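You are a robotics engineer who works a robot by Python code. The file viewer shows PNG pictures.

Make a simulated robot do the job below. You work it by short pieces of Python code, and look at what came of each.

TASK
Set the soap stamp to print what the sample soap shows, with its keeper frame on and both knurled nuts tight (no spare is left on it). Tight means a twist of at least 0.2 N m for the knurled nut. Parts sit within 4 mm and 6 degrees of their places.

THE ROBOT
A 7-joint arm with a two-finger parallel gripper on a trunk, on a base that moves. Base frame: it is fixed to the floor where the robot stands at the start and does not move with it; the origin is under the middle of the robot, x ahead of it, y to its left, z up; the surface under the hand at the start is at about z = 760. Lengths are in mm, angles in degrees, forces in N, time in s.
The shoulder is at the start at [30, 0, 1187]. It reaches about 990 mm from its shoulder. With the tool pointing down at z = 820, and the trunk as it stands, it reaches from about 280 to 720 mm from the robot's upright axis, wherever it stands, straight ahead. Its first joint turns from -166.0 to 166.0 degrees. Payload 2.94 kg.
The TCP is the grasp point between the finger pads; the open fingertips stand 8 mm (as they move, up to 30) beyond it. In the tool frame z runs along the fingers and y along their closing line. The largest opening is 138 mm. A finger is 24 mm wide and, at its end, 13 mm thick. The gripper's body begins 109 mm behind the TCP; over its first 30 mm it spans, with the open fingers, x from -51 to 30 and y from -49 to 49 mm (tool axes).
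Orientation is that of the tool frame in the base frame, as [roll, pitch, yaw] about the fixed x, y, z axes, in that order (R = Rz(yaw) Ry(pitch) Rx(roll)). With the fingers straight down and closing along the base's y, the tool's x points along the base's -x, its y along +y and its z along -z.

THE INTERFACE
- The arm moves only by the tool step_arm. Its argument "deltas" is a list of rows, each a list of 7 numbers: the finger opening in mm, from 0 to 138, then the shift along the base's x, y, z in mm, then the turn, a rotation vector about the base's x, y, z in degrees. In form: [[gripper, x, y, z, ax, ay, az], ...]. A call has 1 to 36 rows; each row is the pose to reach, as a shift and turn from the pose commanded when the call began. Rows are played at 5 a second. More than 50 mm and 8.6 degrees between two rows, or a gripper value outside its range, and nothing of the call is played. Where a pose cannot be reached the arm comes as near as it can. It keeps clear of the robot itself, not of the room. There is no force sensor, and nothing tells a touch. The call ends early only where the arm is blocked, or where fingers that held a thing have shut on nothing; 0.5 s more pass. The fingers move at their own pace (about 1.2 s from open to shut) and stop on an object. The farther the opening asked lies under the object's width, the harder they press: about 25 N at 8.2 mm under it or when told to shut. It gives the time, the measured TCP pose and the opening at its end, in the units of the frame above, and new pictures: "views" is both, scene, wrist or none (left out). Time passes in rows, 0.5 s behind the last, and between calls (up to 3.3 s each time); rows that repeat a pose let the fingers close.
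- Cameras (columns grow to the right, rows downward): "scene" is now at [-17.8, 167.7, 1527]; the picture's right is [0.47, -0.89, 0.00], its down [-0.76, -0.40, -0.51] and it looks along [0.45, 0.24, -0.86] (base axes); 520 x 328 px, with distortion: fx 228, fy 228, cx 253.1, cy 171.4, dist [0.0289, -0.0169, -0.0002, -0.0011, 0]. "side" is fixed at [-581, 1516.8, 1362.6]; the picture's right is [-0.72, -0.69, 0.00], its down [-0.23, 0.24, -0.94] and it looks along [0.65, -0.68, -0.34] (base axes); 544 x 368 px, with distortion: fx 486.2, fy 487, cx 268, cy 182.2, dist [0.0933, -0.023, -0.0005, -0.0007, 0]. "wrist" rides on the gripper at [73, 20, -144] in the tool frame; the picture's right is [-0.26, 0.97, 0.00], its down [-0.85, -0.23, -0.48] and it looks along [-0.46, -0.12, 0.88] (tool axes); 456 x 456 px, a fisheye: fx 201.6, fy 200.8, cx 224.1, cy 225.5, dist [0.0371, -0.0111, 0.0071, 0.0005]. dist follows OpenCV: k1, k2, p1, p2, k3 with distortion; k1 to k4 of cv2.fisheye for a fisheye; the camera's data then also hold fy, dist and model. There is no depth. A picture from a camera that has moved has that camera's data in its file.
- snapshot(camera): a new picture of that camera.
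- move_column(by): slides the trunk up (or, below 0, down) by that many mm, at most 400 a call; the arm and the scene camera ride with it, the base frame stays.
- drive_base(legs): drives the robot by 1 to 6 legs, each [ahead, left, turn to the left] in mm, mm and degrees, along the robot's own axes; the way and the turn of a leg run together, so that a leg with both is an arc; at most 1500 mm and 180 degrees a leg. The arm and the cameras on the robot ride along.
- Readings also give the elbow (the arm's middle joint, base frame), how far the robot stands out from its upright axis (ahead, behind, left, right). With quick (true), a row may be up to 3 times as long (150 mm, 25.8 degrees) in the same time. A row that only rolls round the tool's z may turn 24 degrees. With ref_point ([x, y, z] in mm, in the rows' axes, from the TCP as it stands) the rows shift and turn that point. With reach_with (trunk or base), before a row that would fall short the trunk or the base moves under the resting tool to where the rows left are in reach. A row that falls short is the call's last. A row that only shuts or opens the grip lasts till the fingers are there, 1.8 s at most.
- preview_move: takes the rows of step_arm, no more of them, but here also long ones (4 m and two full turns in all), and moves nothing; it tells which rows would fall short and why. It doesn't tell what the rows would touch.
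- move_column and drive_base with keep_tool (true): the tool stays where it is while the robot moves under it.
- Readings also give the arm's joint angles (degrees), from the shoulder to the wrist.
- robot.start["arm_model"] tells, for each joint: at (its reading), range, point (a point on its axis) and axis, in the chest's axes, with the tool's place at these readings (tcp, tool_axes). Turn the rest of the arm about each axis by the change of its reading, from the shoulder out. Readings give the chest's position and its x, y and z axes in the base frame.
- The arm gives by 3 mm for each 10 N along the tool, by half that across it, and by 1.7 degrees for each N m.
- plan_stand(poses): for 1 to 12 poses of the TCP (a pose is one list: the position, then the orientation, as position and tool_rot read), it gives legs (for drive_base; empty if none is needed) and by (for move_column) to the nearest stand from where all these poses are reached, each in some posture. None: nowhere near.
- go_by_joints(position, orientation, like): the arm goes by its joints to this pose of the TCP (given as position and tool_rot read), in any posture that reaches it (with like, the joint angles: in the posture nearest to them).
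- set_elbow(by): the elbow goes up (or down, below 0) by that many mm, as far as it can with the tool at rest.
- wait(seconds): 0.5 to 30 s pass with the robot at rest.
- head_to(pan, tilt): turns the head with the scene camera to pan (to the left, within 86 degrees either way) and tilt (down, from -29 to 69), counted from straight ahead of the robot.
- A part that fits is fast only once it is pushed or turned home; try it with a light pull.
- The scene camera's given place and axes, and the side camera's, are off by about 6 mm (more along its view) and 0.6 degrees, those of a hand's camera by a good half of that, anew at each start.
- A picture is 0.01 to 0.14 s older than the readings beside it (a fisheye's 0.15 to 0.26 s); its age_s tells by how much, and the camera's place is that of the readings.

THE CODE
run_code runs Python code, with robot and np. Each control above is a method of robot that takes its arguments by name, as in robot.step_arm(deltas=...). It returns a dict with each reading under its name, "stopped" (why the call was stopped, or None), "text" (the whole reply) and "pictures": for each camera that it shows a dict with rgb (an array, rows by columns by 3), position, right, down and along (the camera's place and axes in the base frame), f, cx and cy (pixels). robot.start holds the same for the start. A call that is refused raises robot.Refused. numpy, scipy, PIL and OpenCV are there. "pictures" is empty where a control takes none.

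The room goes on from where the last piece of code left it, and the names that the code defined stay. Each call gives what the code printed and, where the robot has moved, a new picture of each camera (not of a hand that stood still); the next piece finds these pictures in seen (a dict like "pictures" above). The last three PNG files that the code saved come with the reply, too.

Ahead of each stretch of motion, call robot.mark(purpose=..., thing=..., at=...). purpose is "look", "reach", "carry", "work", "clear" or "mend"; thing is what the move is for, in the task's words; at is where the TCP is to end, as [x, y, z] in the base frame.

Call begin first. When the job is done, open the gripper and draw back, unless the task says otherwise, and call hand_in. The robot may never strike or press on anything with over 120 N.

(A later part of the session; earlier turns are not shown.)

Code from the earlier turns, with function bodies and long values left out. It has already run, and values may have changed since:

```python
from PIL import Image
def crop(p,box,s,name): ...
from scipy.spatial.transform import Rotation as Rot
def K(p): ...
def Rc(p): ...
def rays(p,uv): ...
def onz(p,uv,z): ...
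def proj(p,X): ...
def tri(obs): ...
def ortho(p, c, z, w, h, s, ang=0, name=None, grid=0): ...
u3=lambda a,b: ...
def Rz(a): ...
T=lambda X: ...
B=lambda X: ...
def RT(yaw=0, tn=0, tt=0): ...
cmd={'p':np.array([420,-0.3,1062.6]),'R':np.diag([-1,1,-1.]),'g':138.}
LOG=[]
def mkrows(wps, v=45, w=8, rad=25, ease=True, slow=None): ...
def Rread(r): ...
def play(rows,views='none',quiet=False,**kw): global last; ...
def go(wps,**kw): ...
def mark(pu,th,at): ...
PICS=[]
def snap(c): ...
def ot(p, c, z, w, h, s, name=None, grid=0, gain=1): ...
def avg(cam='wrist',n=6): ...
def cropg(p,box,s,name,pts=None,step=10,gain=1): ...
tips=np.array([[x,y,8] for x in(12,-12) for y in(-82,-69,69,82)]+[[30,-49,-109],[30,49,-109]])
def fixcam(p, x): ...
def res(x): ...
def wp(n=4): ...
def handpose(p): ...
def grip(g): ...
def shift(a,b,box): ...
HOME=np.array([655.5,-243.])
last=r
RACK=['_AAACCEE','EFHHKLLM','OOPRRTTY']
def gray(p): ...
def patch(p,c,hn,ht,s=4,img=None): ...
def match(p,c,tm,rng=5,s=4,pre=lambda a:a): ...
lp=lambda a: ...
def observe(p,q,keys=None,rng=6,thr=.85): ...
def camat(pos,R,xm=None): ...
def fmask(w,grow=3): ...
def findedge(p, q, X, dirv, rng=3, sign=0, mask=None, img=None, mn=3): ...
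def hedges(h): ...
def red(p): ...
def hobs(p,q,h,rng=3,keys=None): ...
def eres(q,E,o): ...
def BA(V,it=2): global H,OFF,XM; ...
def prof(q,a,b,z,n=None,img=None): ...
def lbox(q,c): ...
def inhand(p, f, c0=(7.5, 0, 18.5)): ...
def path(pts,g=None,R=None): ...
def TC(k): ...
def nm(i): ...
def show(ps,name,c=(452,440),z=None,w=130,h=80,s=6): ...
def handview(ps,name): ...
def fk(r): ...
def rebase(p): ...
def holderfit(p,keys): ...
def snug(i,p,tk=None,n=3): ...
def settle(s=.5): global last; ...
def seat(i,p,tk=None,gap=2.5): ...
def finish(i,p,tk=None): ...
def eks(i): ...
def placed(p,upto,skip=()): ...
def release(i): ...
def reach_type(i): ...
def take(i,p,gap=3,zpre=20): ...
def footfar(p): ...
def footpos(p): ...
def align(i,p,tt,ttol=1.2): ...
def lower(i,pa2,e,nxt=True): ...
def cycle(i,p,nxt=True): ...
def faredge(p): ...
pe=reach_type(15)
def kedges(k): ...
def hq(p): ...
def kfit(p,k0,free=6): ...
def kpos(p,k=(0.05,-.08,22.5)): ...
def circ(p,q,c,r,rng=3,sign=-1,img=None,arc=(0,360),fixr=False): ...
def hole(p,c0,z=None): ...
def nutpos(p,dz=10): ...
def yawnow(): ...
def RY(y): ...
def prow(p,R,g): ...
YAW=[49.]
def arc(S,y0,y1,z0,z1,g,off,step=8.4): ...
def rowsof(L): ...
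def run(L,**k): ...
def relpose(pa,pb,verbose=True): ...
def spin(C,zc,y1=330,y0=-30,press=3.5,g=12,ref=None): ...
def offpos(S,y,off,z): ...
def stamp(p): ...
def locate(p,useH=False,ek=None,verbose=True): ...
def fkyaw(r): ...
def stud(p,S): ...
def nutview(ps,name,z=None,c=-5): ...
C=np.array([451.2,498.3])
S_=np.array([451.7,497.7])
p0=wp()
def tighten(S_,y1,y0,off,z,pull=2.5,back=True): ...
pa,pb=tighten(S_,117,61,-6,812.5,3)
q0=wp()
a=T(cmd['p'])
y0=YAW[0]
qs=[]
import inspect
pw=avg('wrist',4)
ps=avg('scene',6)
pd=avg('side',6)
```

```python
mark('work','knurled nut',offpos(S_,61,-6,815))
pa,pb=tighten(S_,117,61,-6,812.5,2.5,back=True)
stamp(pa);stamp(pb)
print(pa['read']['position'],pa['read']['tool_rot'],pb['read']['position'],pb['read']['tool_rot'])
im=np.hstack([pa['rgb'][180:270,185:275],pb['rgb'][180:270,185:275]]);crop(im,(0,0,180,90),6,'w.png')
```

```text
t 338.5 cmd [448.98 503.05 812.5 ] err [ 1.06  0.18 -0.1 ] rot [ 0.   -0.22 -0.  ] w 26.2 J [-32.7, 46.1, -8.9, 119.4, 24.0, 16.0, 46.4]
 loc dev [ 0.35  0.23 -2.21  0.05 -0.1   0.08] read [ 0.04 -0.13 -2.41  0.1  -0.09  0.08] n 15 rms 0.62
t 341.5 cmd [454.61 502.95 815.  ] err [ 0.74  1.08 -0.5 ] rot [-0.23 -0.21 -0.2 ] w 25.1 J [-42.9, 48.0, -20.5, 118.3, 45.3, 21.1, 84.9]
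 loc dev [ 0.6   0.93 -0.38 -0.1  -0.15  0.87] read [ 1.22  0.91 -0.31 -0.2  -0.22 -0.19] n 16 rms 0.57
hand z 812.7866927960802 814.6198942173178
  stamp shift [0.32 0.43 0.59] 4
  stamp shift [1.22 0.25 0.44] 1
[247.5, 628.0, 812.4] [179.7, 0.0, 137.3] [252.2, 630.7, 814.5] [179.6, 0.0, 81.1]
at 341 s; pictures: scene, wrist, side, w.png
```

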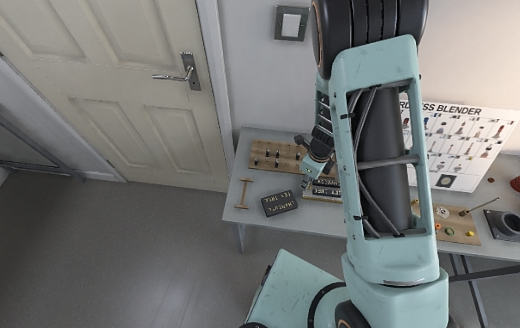

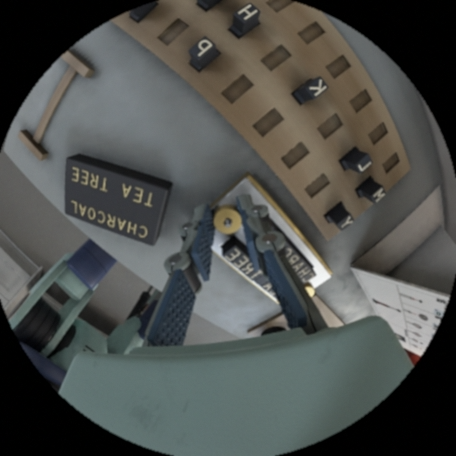

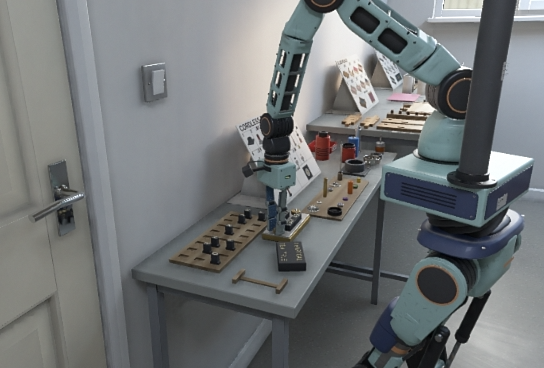

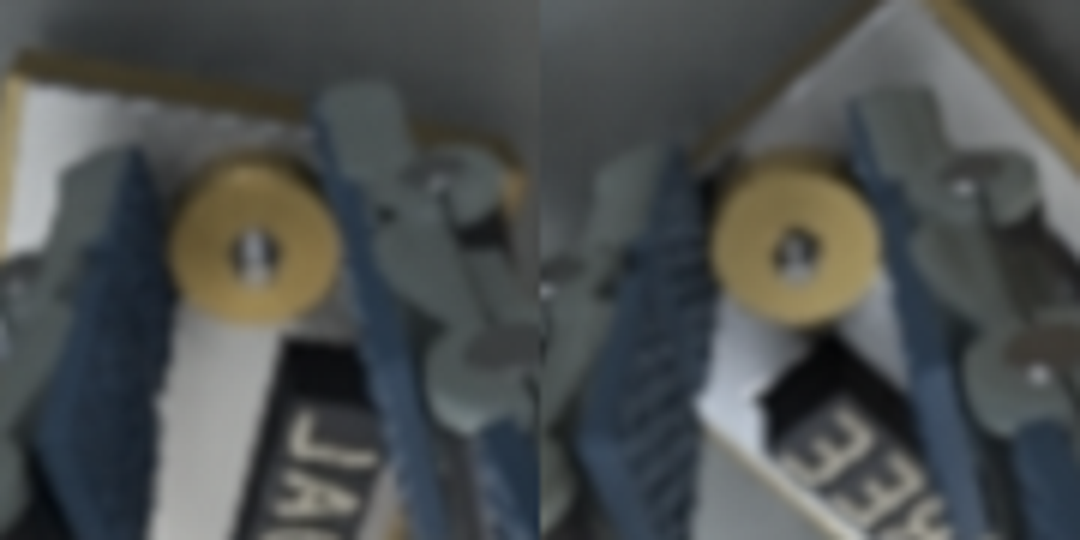

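```python
pc=wp(6);locate(pc);stamp(pc)
def pose6(p,R):
    return [float(x) for x in B(p)]+[float(x) for x in Rot.from_matrix(R).as_euler('xyz',degrees=True)]
print(HOME)
poses=[pose6((452,427,790),RT(90)),pose6((460,427,985),RT(90)),pose6((485,-100,985),RT(90)),pose6((652,-240,985),RT(90)),pose6((652,-240,790),RT(90))]
print(robot.plan_stand(poses=poses)['text'])
for c_,r_ in LOG[:12]:
    print(r_['time_s'],T(c_['p']),c_['g'],T(r_['position']),r_['width'],r_['joint angles'],r_['robot x, y, heading'] if 'robot x, y, heading' in r_ else '')
print(last.keys())
```

```text
loc dev [ 0.6   0.93 -0.38 -0.09 -0.15  0.87] read [ 1.22  0.91 -0.31 -0.2  -0.22 -0.19] n 16 rms 0.57
  stamp shift [1.2  0.27 0.44] 1
[ 655.5 -243. ]
legs: [[300.0, -450.0, 0.0], [0.0, 0.0, 15.0]]
by: -100.0
3.2 [ 648. -245.  865.] 24.0 [ 646.74 -246.81  866.4 ] 23.7 [-5.3, 66.0, -13.1, 58.7, 15.8, 54.1, 60.9] [1.3, 0.2, -0.2]
4.1 [ 655.5 -242.   817. ] 24.0 [ 654.54 -245.32  816.3 ] 23.7 [-5.4, 75.2, -13.7, 48.4, 15.6, 57.7, 64.6] [1.3, 0.2, -0.2]
5.0 [ 657.3 -241.   798. ] 24.0 [ 655.75 -241.18  799.  ] 23.7 [-5.4, 77.6, -13.6, 46.5, 15.7, 57.2, 64.9] [1.3, 0.2, -0.2]
5.7 [ 657.3 -241.   798. ] 0 [ 656.01 -243.09  797.4 ] 13.1 [-5.4, 77.6, -13.6, 46.5, 15.7, 57.1, 64.9] [1.3, 0.2, -0.2]
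6.3 [ 657.3 -241.   804. ] 0.0 [ 656.01 -243.09  797.4 ] 13.1 [-5.4, 77.3, -13.5, 46.9, 15.7, 56.9, 64.9] [1.3, 0.2, -0.2]
7.0 [ 657.3 -241.   807.5] 0.0 [ 658.33 -240.86  802.6 ] 13.1 [-5.6, 76.9, -13.6, 46.9, 15.7, 57.4, 65.0] [1.3, 0.2, -0.2]
14.9 [455. 428. 865.] 0.0 [456.   427.98 864.2 ] 13.1 [-71.1, 59.5, -8.9, 72.0, 10.3, 49.4, 129.6] [1.3, 0.2, -0.2]
17.1 [452. 428. 797.] 0.0 [453.15 427.75 797.7 ] 13.1 [-71.1, 66.5, -8.4, 70.4, 11.0, 43.8, 129.5] [1.3, 0.2, -0.2]
18.2 [452. 428. 797.] 27 [453.12 427.98 797.6 ] 27.1 [-71.1, 66.8, -8.4, 70.0, 11.0, 44.0, 129.5] [1.3, 0.2, -0.2]
20.4 [500. 490. 890.] 28.0 [500.12 490.45 889.4 ] 27.1 [-70.5, 71.9, -10.0, 41.6, 10.2, 67.2, 133.1] [1.3, 0.2, -0.2]
32.4 [584.7 489.5 814.5] 27.0 [585.85 489.02 813.  ] 27.1 [-27.7, 56.7, -7.8, 89.9, 11.7, 34.2, 83.9] [-149.4, 459.5, 0.4]
33.1 [583.4 489.5 814.5] 13 [584.12 488.38 813.6 ] 18.2 [-27.7, 56.4, -7.8, 90.7, 11.7, 33.7, 83.8] [-149.4, 459.5, 0.4]
dict_keys(['stopped', 'text', 'time_s', 'position', 'tool_rot', 'width', 'joint angles', 'elbow', "joints allow a turn about the tool's z of", 'trunk travel left (down, up)', 'robot x, y, heading', 'stands out', 'chest position', 'chest axes', 'head pan, tilt', 'pictures'])
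at 341 s; pictures: scene, wrist, side
```

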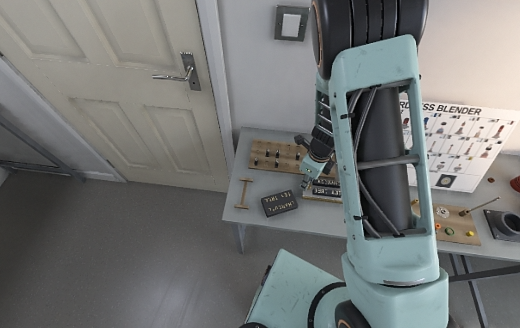

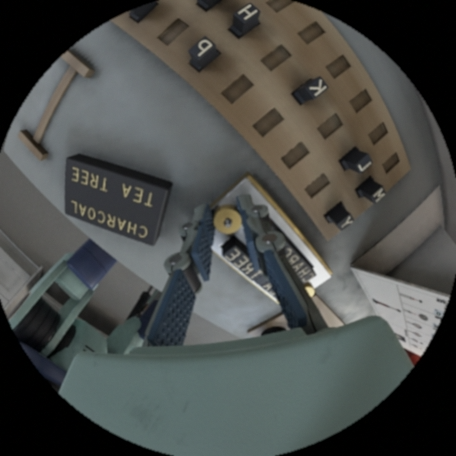

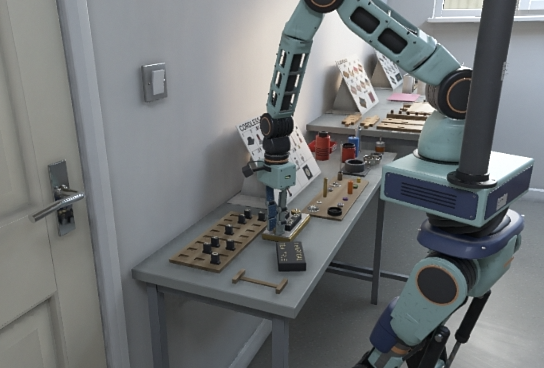

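```python
mark('clear','knurled nut',(452,440,865))
grip(31)
pe=wp(6);locate(pe);stamp(pe)
print(pe['d']-pc['d'])
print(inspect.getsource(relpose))
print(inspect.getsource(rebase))
```

```text
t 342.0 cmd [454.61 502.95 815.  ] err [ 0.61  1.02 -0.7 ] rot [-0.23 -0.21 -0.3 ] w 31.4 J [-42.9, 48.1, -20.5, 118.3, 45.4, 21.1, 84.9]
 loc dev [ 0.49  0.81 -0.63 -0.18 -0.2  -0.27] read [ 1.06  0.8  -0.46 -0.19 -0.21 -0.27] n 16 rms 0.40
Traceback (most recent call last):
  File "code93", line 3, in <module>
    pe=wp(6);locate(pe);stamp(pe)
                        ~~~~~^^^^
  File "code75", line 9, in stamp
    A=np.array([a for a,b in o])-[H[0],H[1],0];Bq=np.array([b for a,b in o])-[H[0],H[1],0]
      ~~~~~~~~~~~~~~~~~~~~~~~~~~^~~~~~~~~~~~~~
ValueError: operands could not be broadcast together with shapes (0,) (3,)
at 342 s; pictures: scene, wrist, side
```

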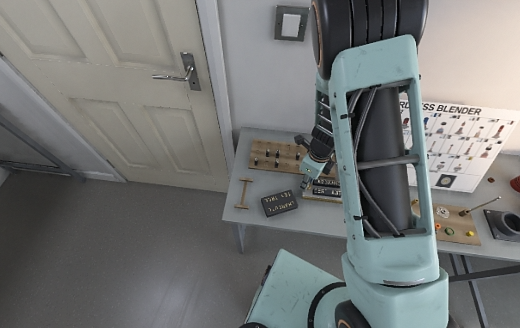

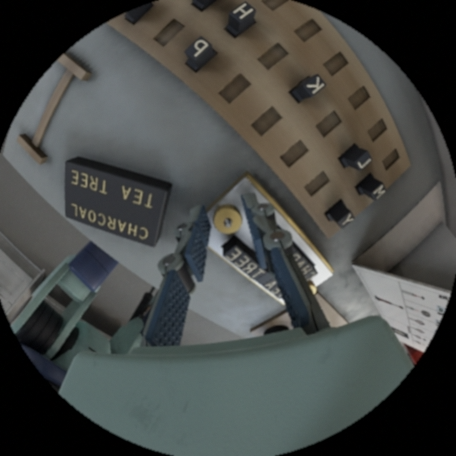

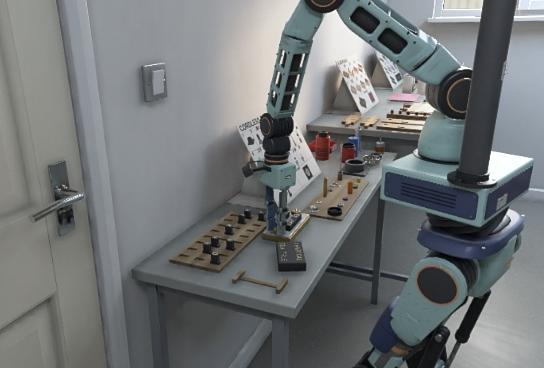

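```python
print(RACK)
ot(pe['q'],(490,450),768,260,200,4,'a.png',grid=20,gain=1.3)
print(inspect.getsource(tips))
print([ (i,round(p['read']['time_s'],1),T(p['cmd']['p']).round(0).tolist(),p['read']['width']) for i,p in enumerate(PICS) if 'cmd' in p and (p['read']['width']>60 or i<10)])
```

```text
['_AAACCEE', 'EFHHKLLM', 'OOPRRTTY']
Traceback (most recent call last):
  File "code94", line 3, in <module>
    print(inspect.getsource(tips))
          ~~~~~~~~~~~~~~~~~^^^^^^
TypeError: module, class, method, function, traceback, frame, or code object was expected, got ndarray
at 342 s; pictures: a.png
```

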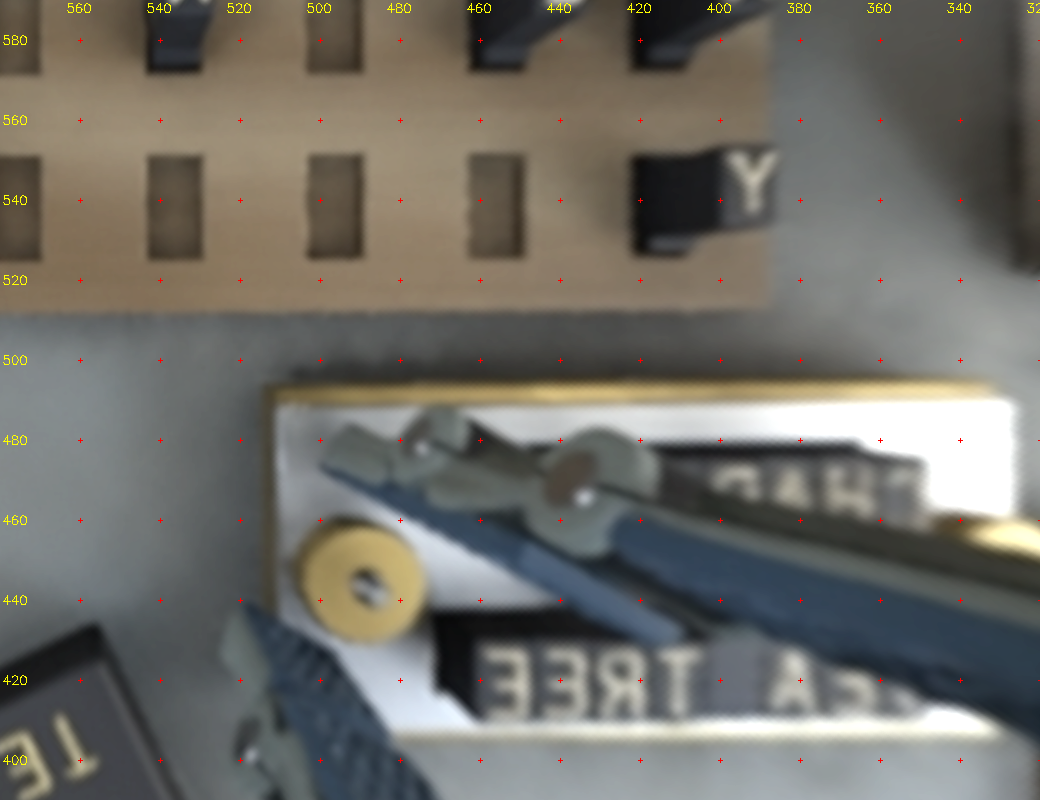

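```python
mark('reach','soap stamp',(450,427.5,850))
c=T(cmd['p'])
go([((c[0],c[1],848),None,31),((450,427.5,850),RT(90.4),93)],v=30,rad=14)
before=dict(last)
bx,by,bh=last['robot x, y, heading']
tgt=B([20,0,0])[:2];dl=Rz(-bh)[:2,:2]@(tgt-np.array([bx,by]));print(dl)
r=robot.drive_base(legs=[[float(dl[0]),float(dl[1]),0.]],keep_tool=True);last=r
print(r['text']);print(T(r['position']))
```

```text
t 343.9 cmd [450.  427.5 850. ] err [0.53 0.37 1.9 ] rot [ 0.  -0.1 -0.1] w 93.2 J [-30.5, 41.7, -18.8, 120.4, 33.4, 23.0, 54.9]
[ 164.99 -453.82]
time_s: 354.0
position: [274.5, 556.3, 851.8]
tool_rot: [179.9, 0.1, 110.3]
width: 93.2
joint angles: [-83.4, 62.2, -26.7, 75.4, 31.5, 49.7, 118.4]
elbow: [102.2, 327.5, 1326.1]
trunk travel left (down, up): [-408.0, 46.0]
robot x, y, heading: [17.7, -0.7, -0.0]
stands out: [327.0, 283.0, 652.0, 283.0]
chest position: [17.8, 0.2, 1187.1]
chest axes: [[1.0, 0.0047, 0.0001], [-0.0047, 1.0, -0.0002], [-0.0001, 0.0002, 1.0]]
head pan, tilt: [27.7, 59.4]
[450.45 426.51 851.8 ]
at 354 s; pictures: scene, wrist, side
```

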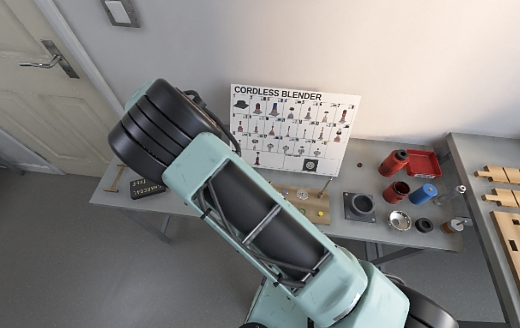

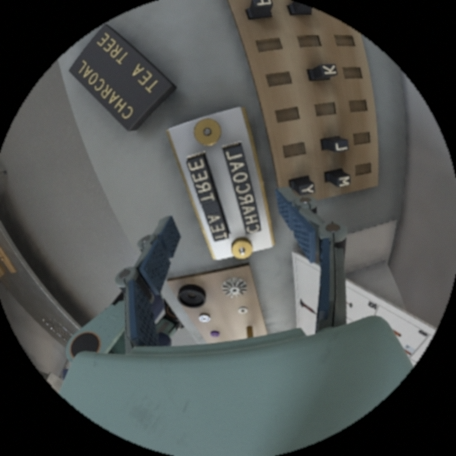

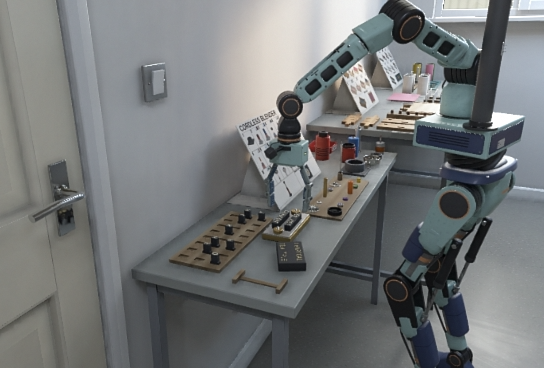

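```python
pr1=wp(8);locate(pr1)
try: stamp(pr1)
except Exception as e: print(e)
a=ot(pr1['q'],(452,427),799,200,110,5,None,gain=1.2)
b=ot(pr1['q'],(385,590),785,200,130,5,None,gain=1.6)
Image.fromarray(np.vstack([a[:,::-1],b[::-1,::-1]])).save('a.png')
crop(pr1,(100,90,360,350),4,'w.png')
pd=avg('side',10);crop(pd,(240,140,340,250),9,'d.png')
print(tips)
```

```text
loc dev [ 0.59 -1.69  2.25  0.05  0.01 -0.28] read [-0.25 -0.75  2.    0.01  0.02 -0.31] n 15 rms 1.12
  stamp shift [0.67 0.38 0.36] 12
[[  12  -82    8]
 [  12  -69    8]
 [  12   69    8]
 [  12   82    8]
 [ -12  -82    8]
 [ -12  -69    8]
 [ -12   69    8]
 [ -12   82    8]
 [  30  -49 -109]
 [  30   49 -109]]
at 354 s; pictures: a.png, w.png, d.png
```

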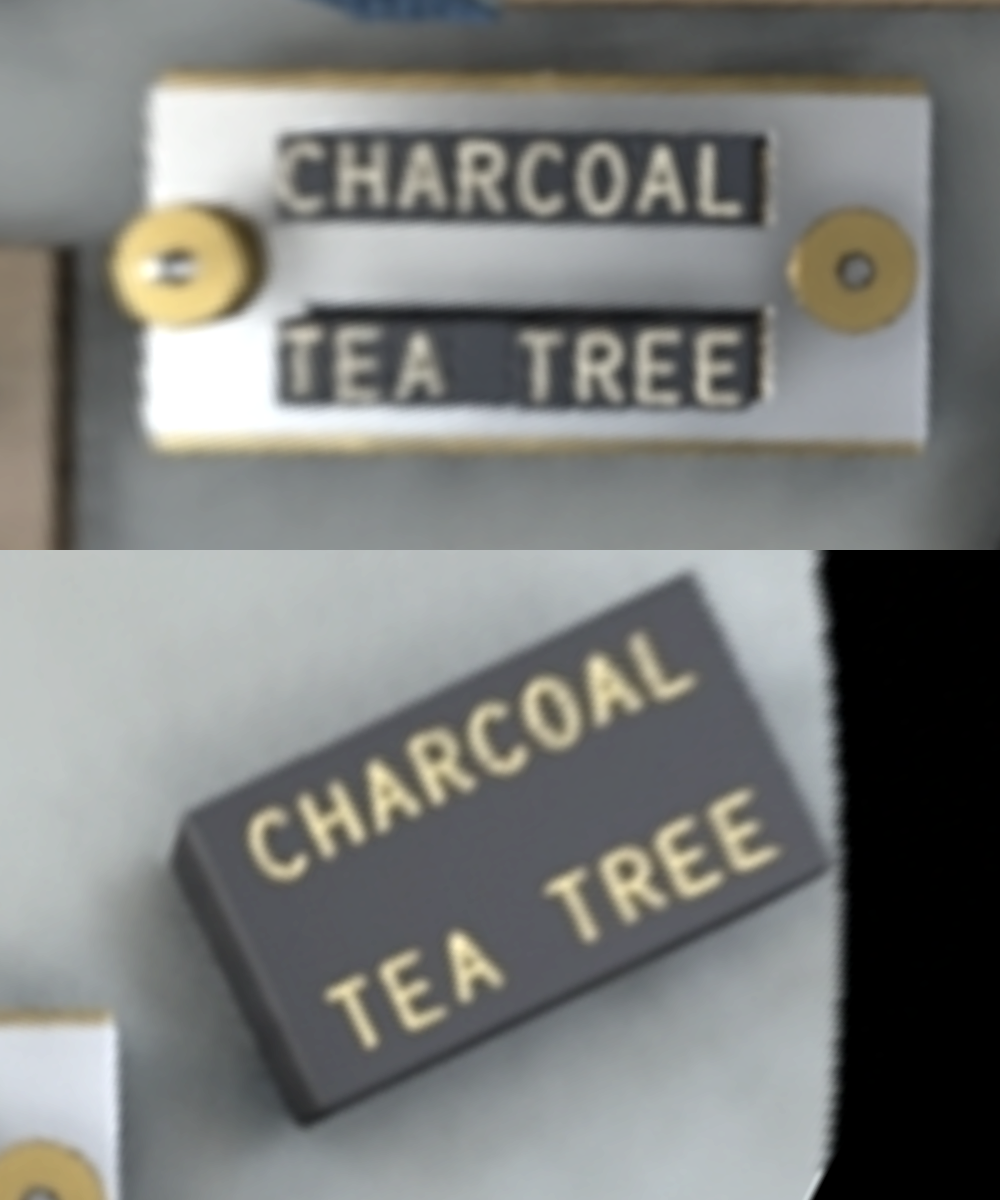

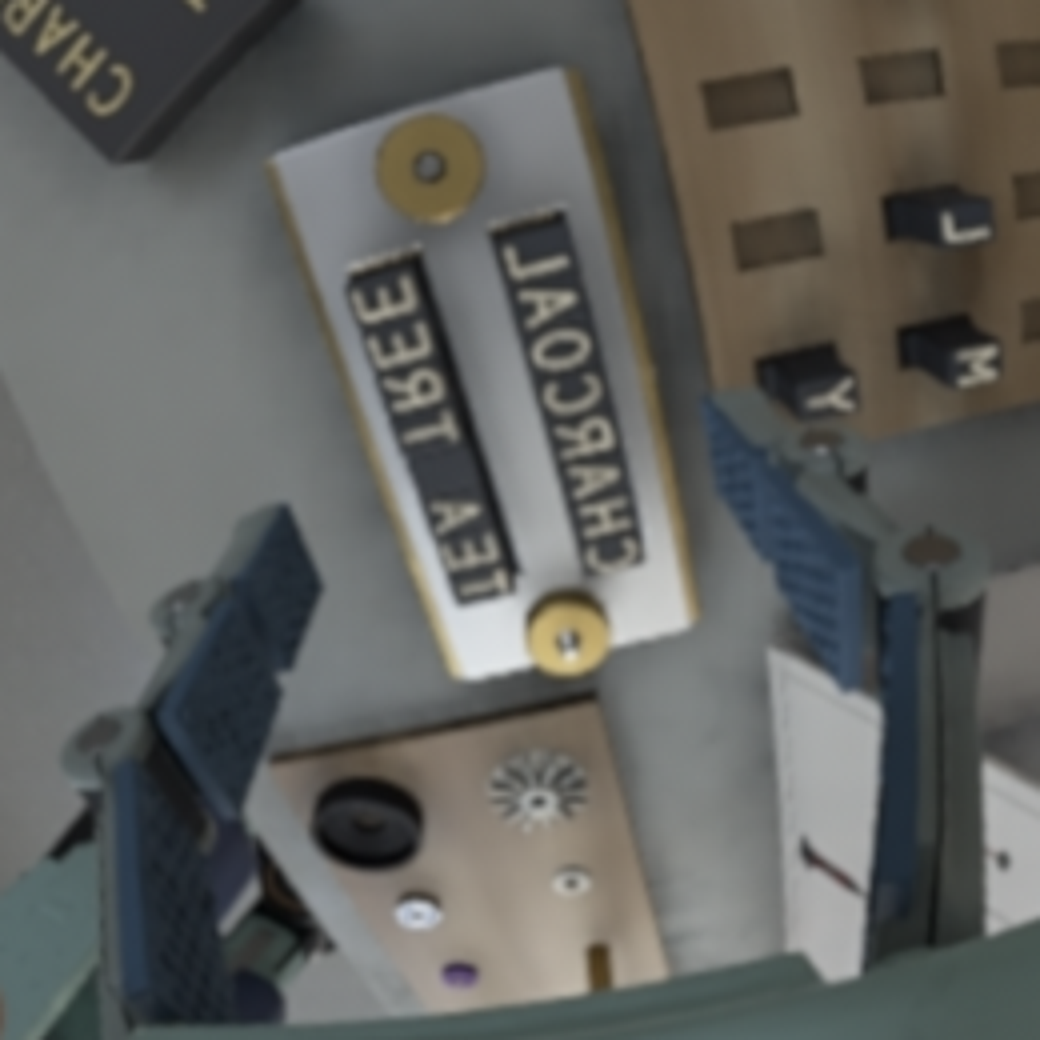

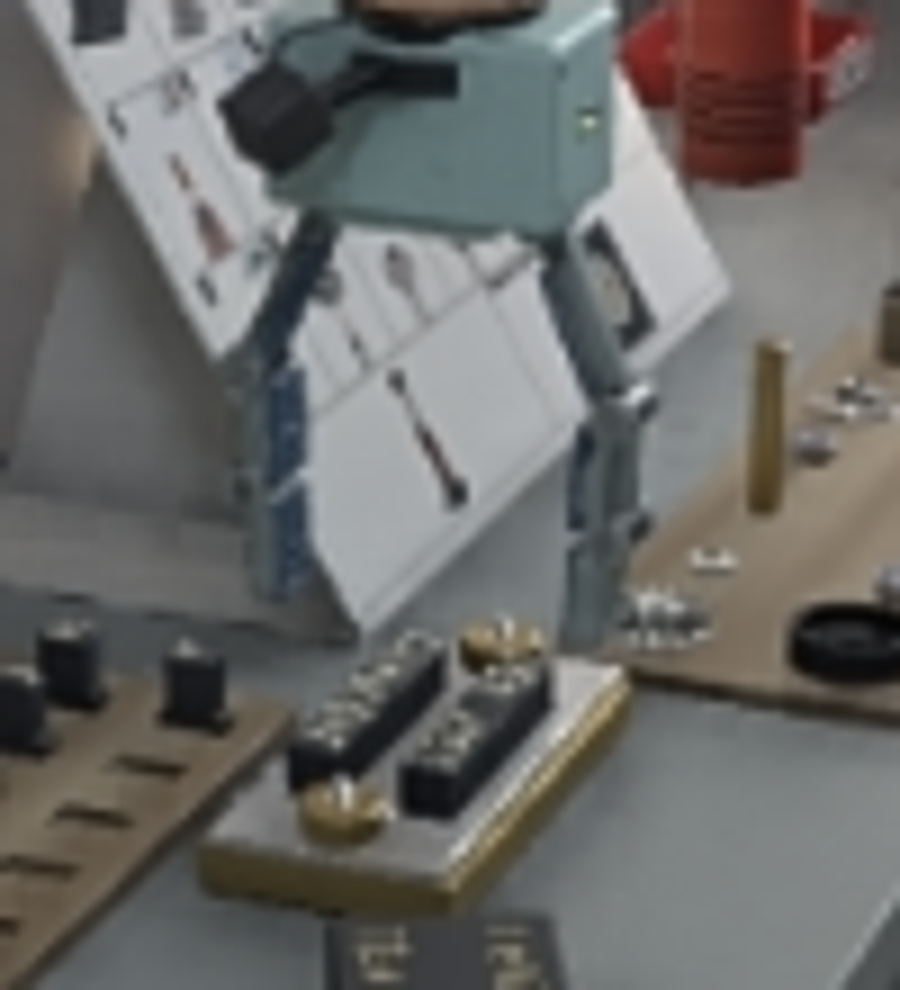

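```python
mark('reach','soap stamp',(451,428,790))
go([((450,428.7,805),RT(90.6),93)],v=25)
pr2=wp(6);locate(pr2);stamp(pr2)
print('hand',T(pr2['q']['hp']))
crop(pr2,(100,90,360,350),4,'w.png')
pd=avg('side',10);crop(pd,(240,160,340,250),9,'d.png')
```

```text
t 354.7 cmd [450.  428.7 805. ] err [-0.29  0.43  2.2 ] rot [-0.2 -0.  -0.6] w 93.2 J [-82.4, 67.2, -25.2, 73.0, 32.5, 46.9, 118.5]
 loc dev [-1.06 -0.38  4.89 -0.08  0.04 -0.45] read [-1.09  0.49  2.78 -0.07  0.03 -0.55] n 13 rms 1.76
  stamp shift [0.5  0.42 0.32] 12
hand [448.94 428.32 809.89]
at 355 s; pictures: scene, wrist, side, w.png, d.png
```

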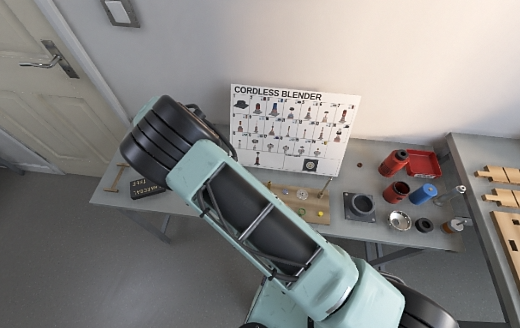

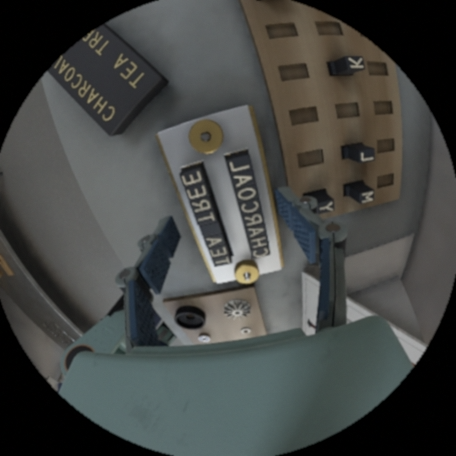

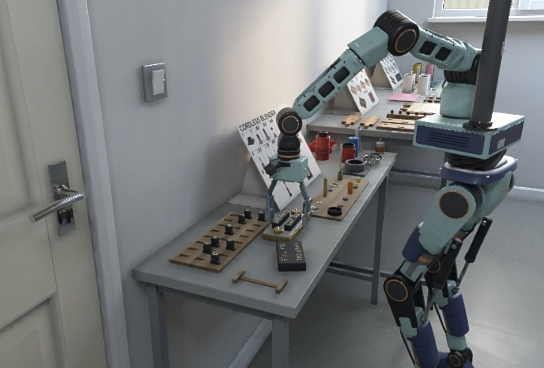

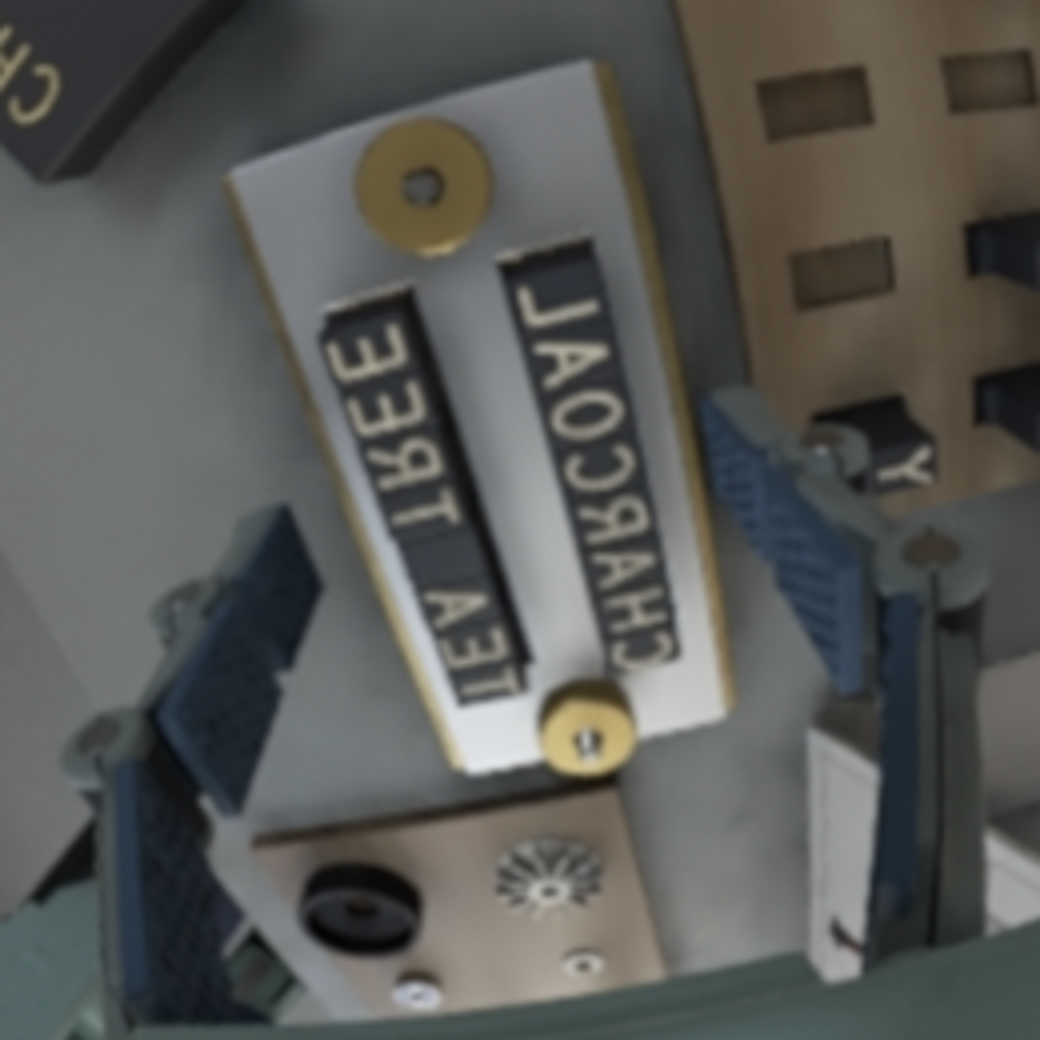

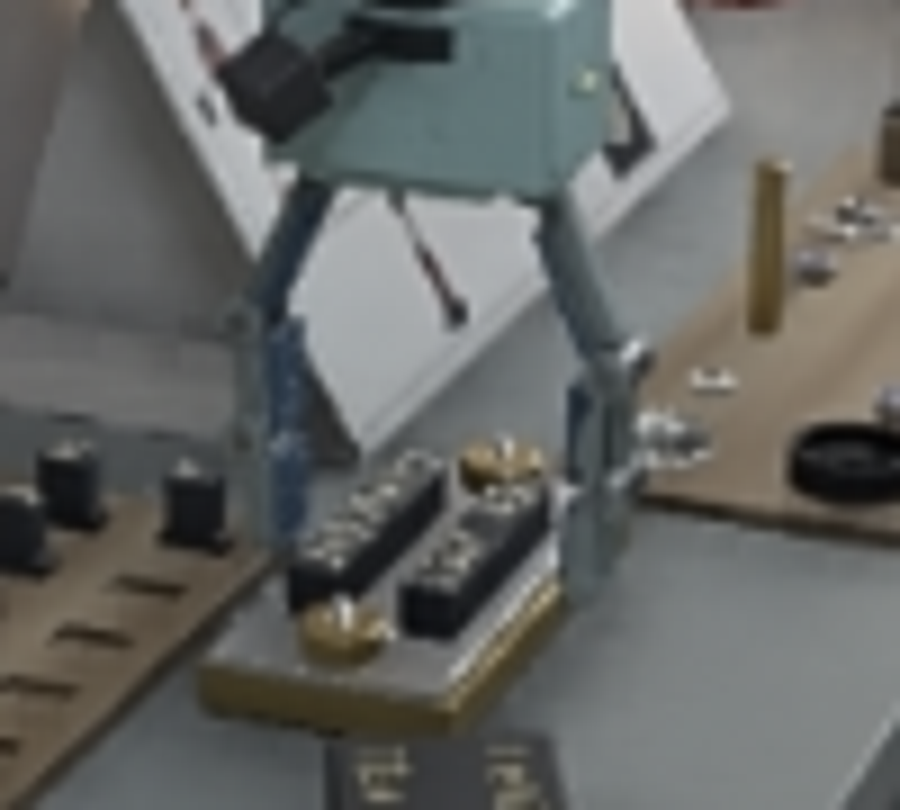

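```python
q=pr2['q'];hp=T(q['hp'])
for uv in [(705,395),(748,390),(287,505),(240,512)]:
    u=np.array([[100+uv[0]/4-.375,90+uv[1]/4-.375]]);d=T(rays(q,u)[0]);o=T(q['position'])
    s_=(hp[1]+12-o[1])/d[1];X=o+s_*d;print(X,X-hp)
```

```text
[497.24 440.32 785.21] [ 48.3   12.   -24.69]
[506.21 440.32 788.  ] [ 57.27  12.   -21.89]
[401.94 440.32 788.59] [-47.    12.   -21.31]
[388.76 440.32 785.04] [-60.18  12.   -24.85]
at 355 s; pictures: none, as the robot has not moved
```

```python
path([(450.6,428.5,797),(450.8,428.4,791),(451,428.4,788.5)])
grip(0)
pr3=wp(6);locate(pr3);stamp(pr3);print('hand',T(pr3['q']['hp']))
crop(pr3,(100,90,360,350),4,'w.png')
pd=avg('side',10);crop(pd,(240,160,340,250),9,'d.png')
```

```text
t 355.6 cmd [451.  428.4 788.5] err [ 1.38 -1.    0.7 ] rot [-0.1 -0.  -0.6] w 93.2 J [-81.7, 69.4, -24.5, 71.8, 32.9, 45.8, 118.2]
t 356.7 cmd [451.  428.4 788.5] err [ 1.94 -0.35  0.7 ] rot [ 0.  -0.2 -0.6] w 84.0 J [-81.7, 69.3, -24.6, 71.9, 32.9, 45.5, 118.1]
 loc dev [ 1.49 -0.25  1.33  0.09 -0.17 -0.44] read [ 1.18 -0.45  0.82  0.09 -0.13 -0.52] n 13 rms 2.14
  stamp shift [0.61 0.25 0.39] 12
hand [452.49 428.15 789.83]
at 357 s; pictures: scene, wrist, side, w.png, d.png
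```

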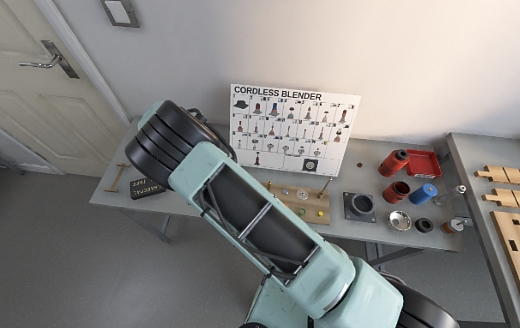

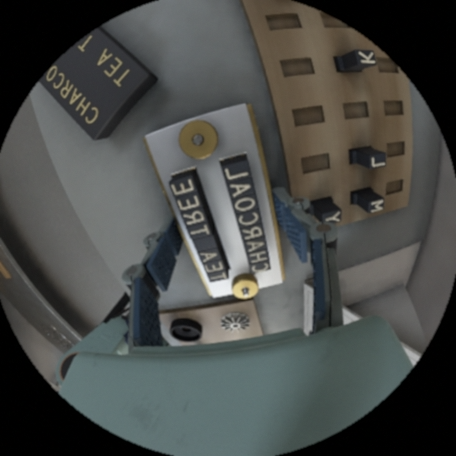

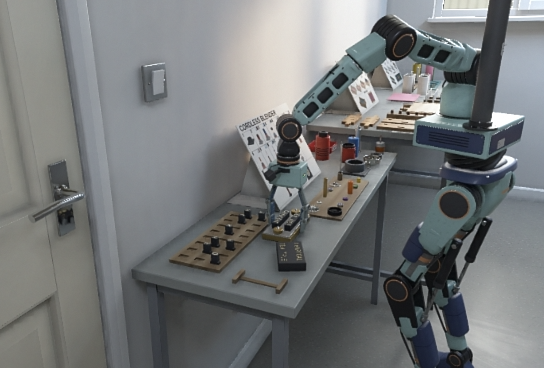

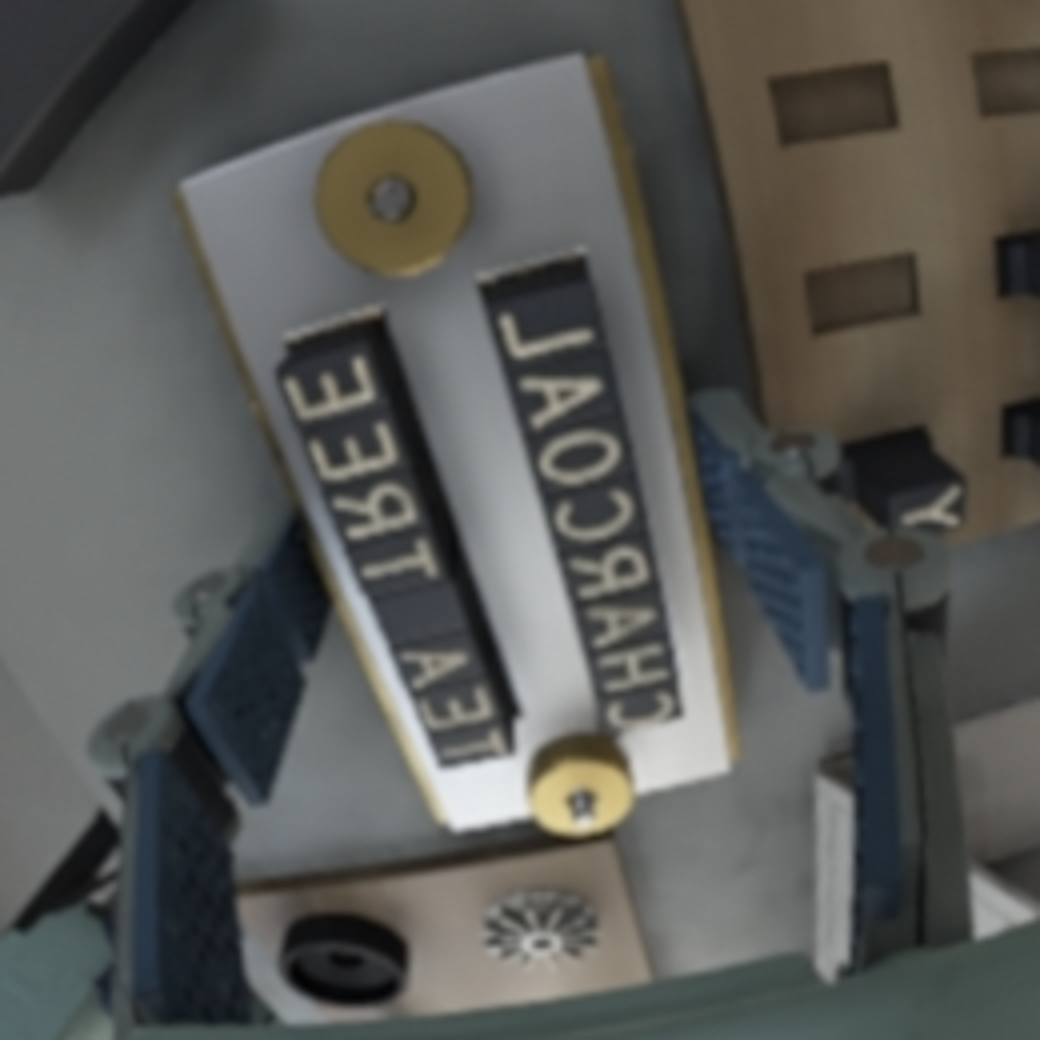

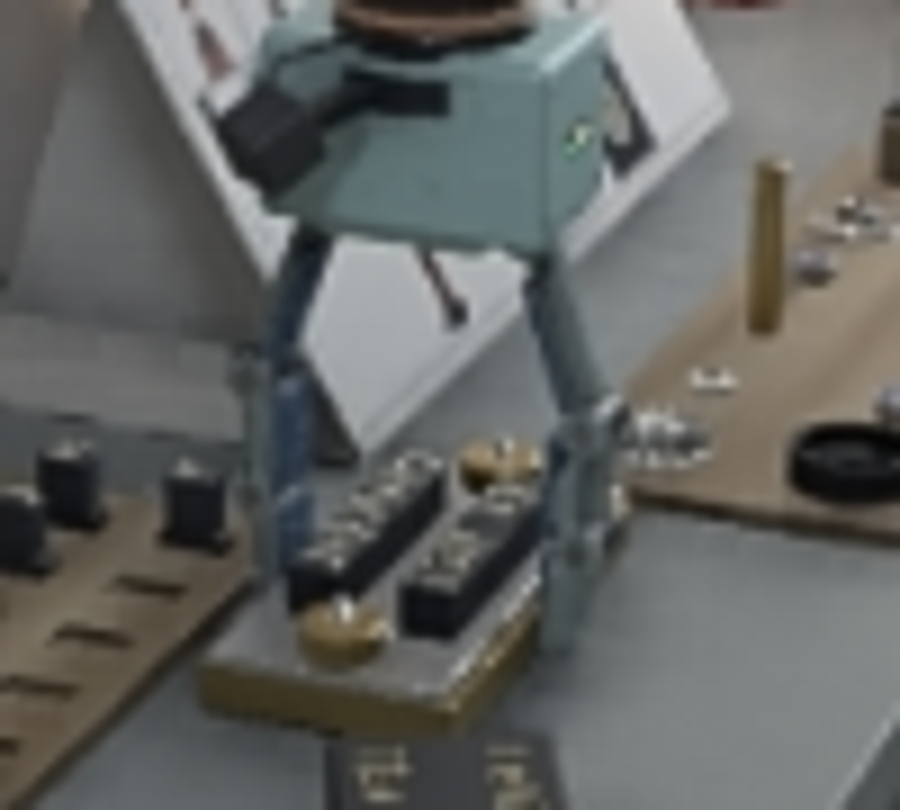

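```python
CARRY=[((455,428,978),None,None),((470,-130,978),None,None),((652,-238,972),RT(89.5),None),((654,-241,900),None,None),((654,-241,788),None,None)]
def longrows(w):
    R_=cmd['R'];out=[]
    for p,R,g in w:
        R_=R_ if R is None else R
        out.append([float(x) for x in [0,*(B(p)-cmd['p']),*Rot.from_matrix(R_@cmd['R'].T).as_rotvec(degrees=True)]])
    return out
pv=robot.preview_move(deltas=longrows(CARRY));print(pv['text'])
mark('carry','soap stamp',(654,-241,789))
path([(452,428.2,792),(452.3,428.2,796),(452.3,428.2,800),(452.3,428.2,804)])
pr4=wp(6);locate(pr4);print('hand',T(pr4['q']['hp']))
for bx in [(178,118,222,162),(175,175,215,240),(222,165,262,240),(230,272,260,300)]:
    print(shift(pr3,pr4,np.array(bx)))
crop(pr4,(100,90,360,350),4,'w.png')
pd=avg('side',10);crop(pd,(240,160,340,250),9,'d.png')
ps=avg('scene',8);s0=robot.start['pictures']['scene']
Image.fromarray(np.vstack([ot(s0,(560,-150),770,600,400,1.6,None,grid=50),ot(ps,(560,-150),770,600,400,1.6,None,grid=50)])).save('s.png')
```

```text
every row is in reach
t 358.0 cmd [452.3 428.2 804. ] err [ 2.28 -1.19  1.2 ] rot [-0.1 -0.2 -0.6] w 84.0 J [-82.0, 67.3, -25.0, 73.0, 32.4, 46.3, 118.1]
 loc dev [ 0.19 -1.13 -5.74  0.05 -0.16 -0.44] read [ 1.77 -0.52  0.52  0.07 -0.19 -0.56] n 13 rms 2.30
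hand [452.49 427.07 798.26]
[0.   0.08]
[0.01 0.12]
[0.03 0.13]
[-0.05  0.05]
at 358 s; pictures: scene, wrist, side, w.png, d.png, s.png
```

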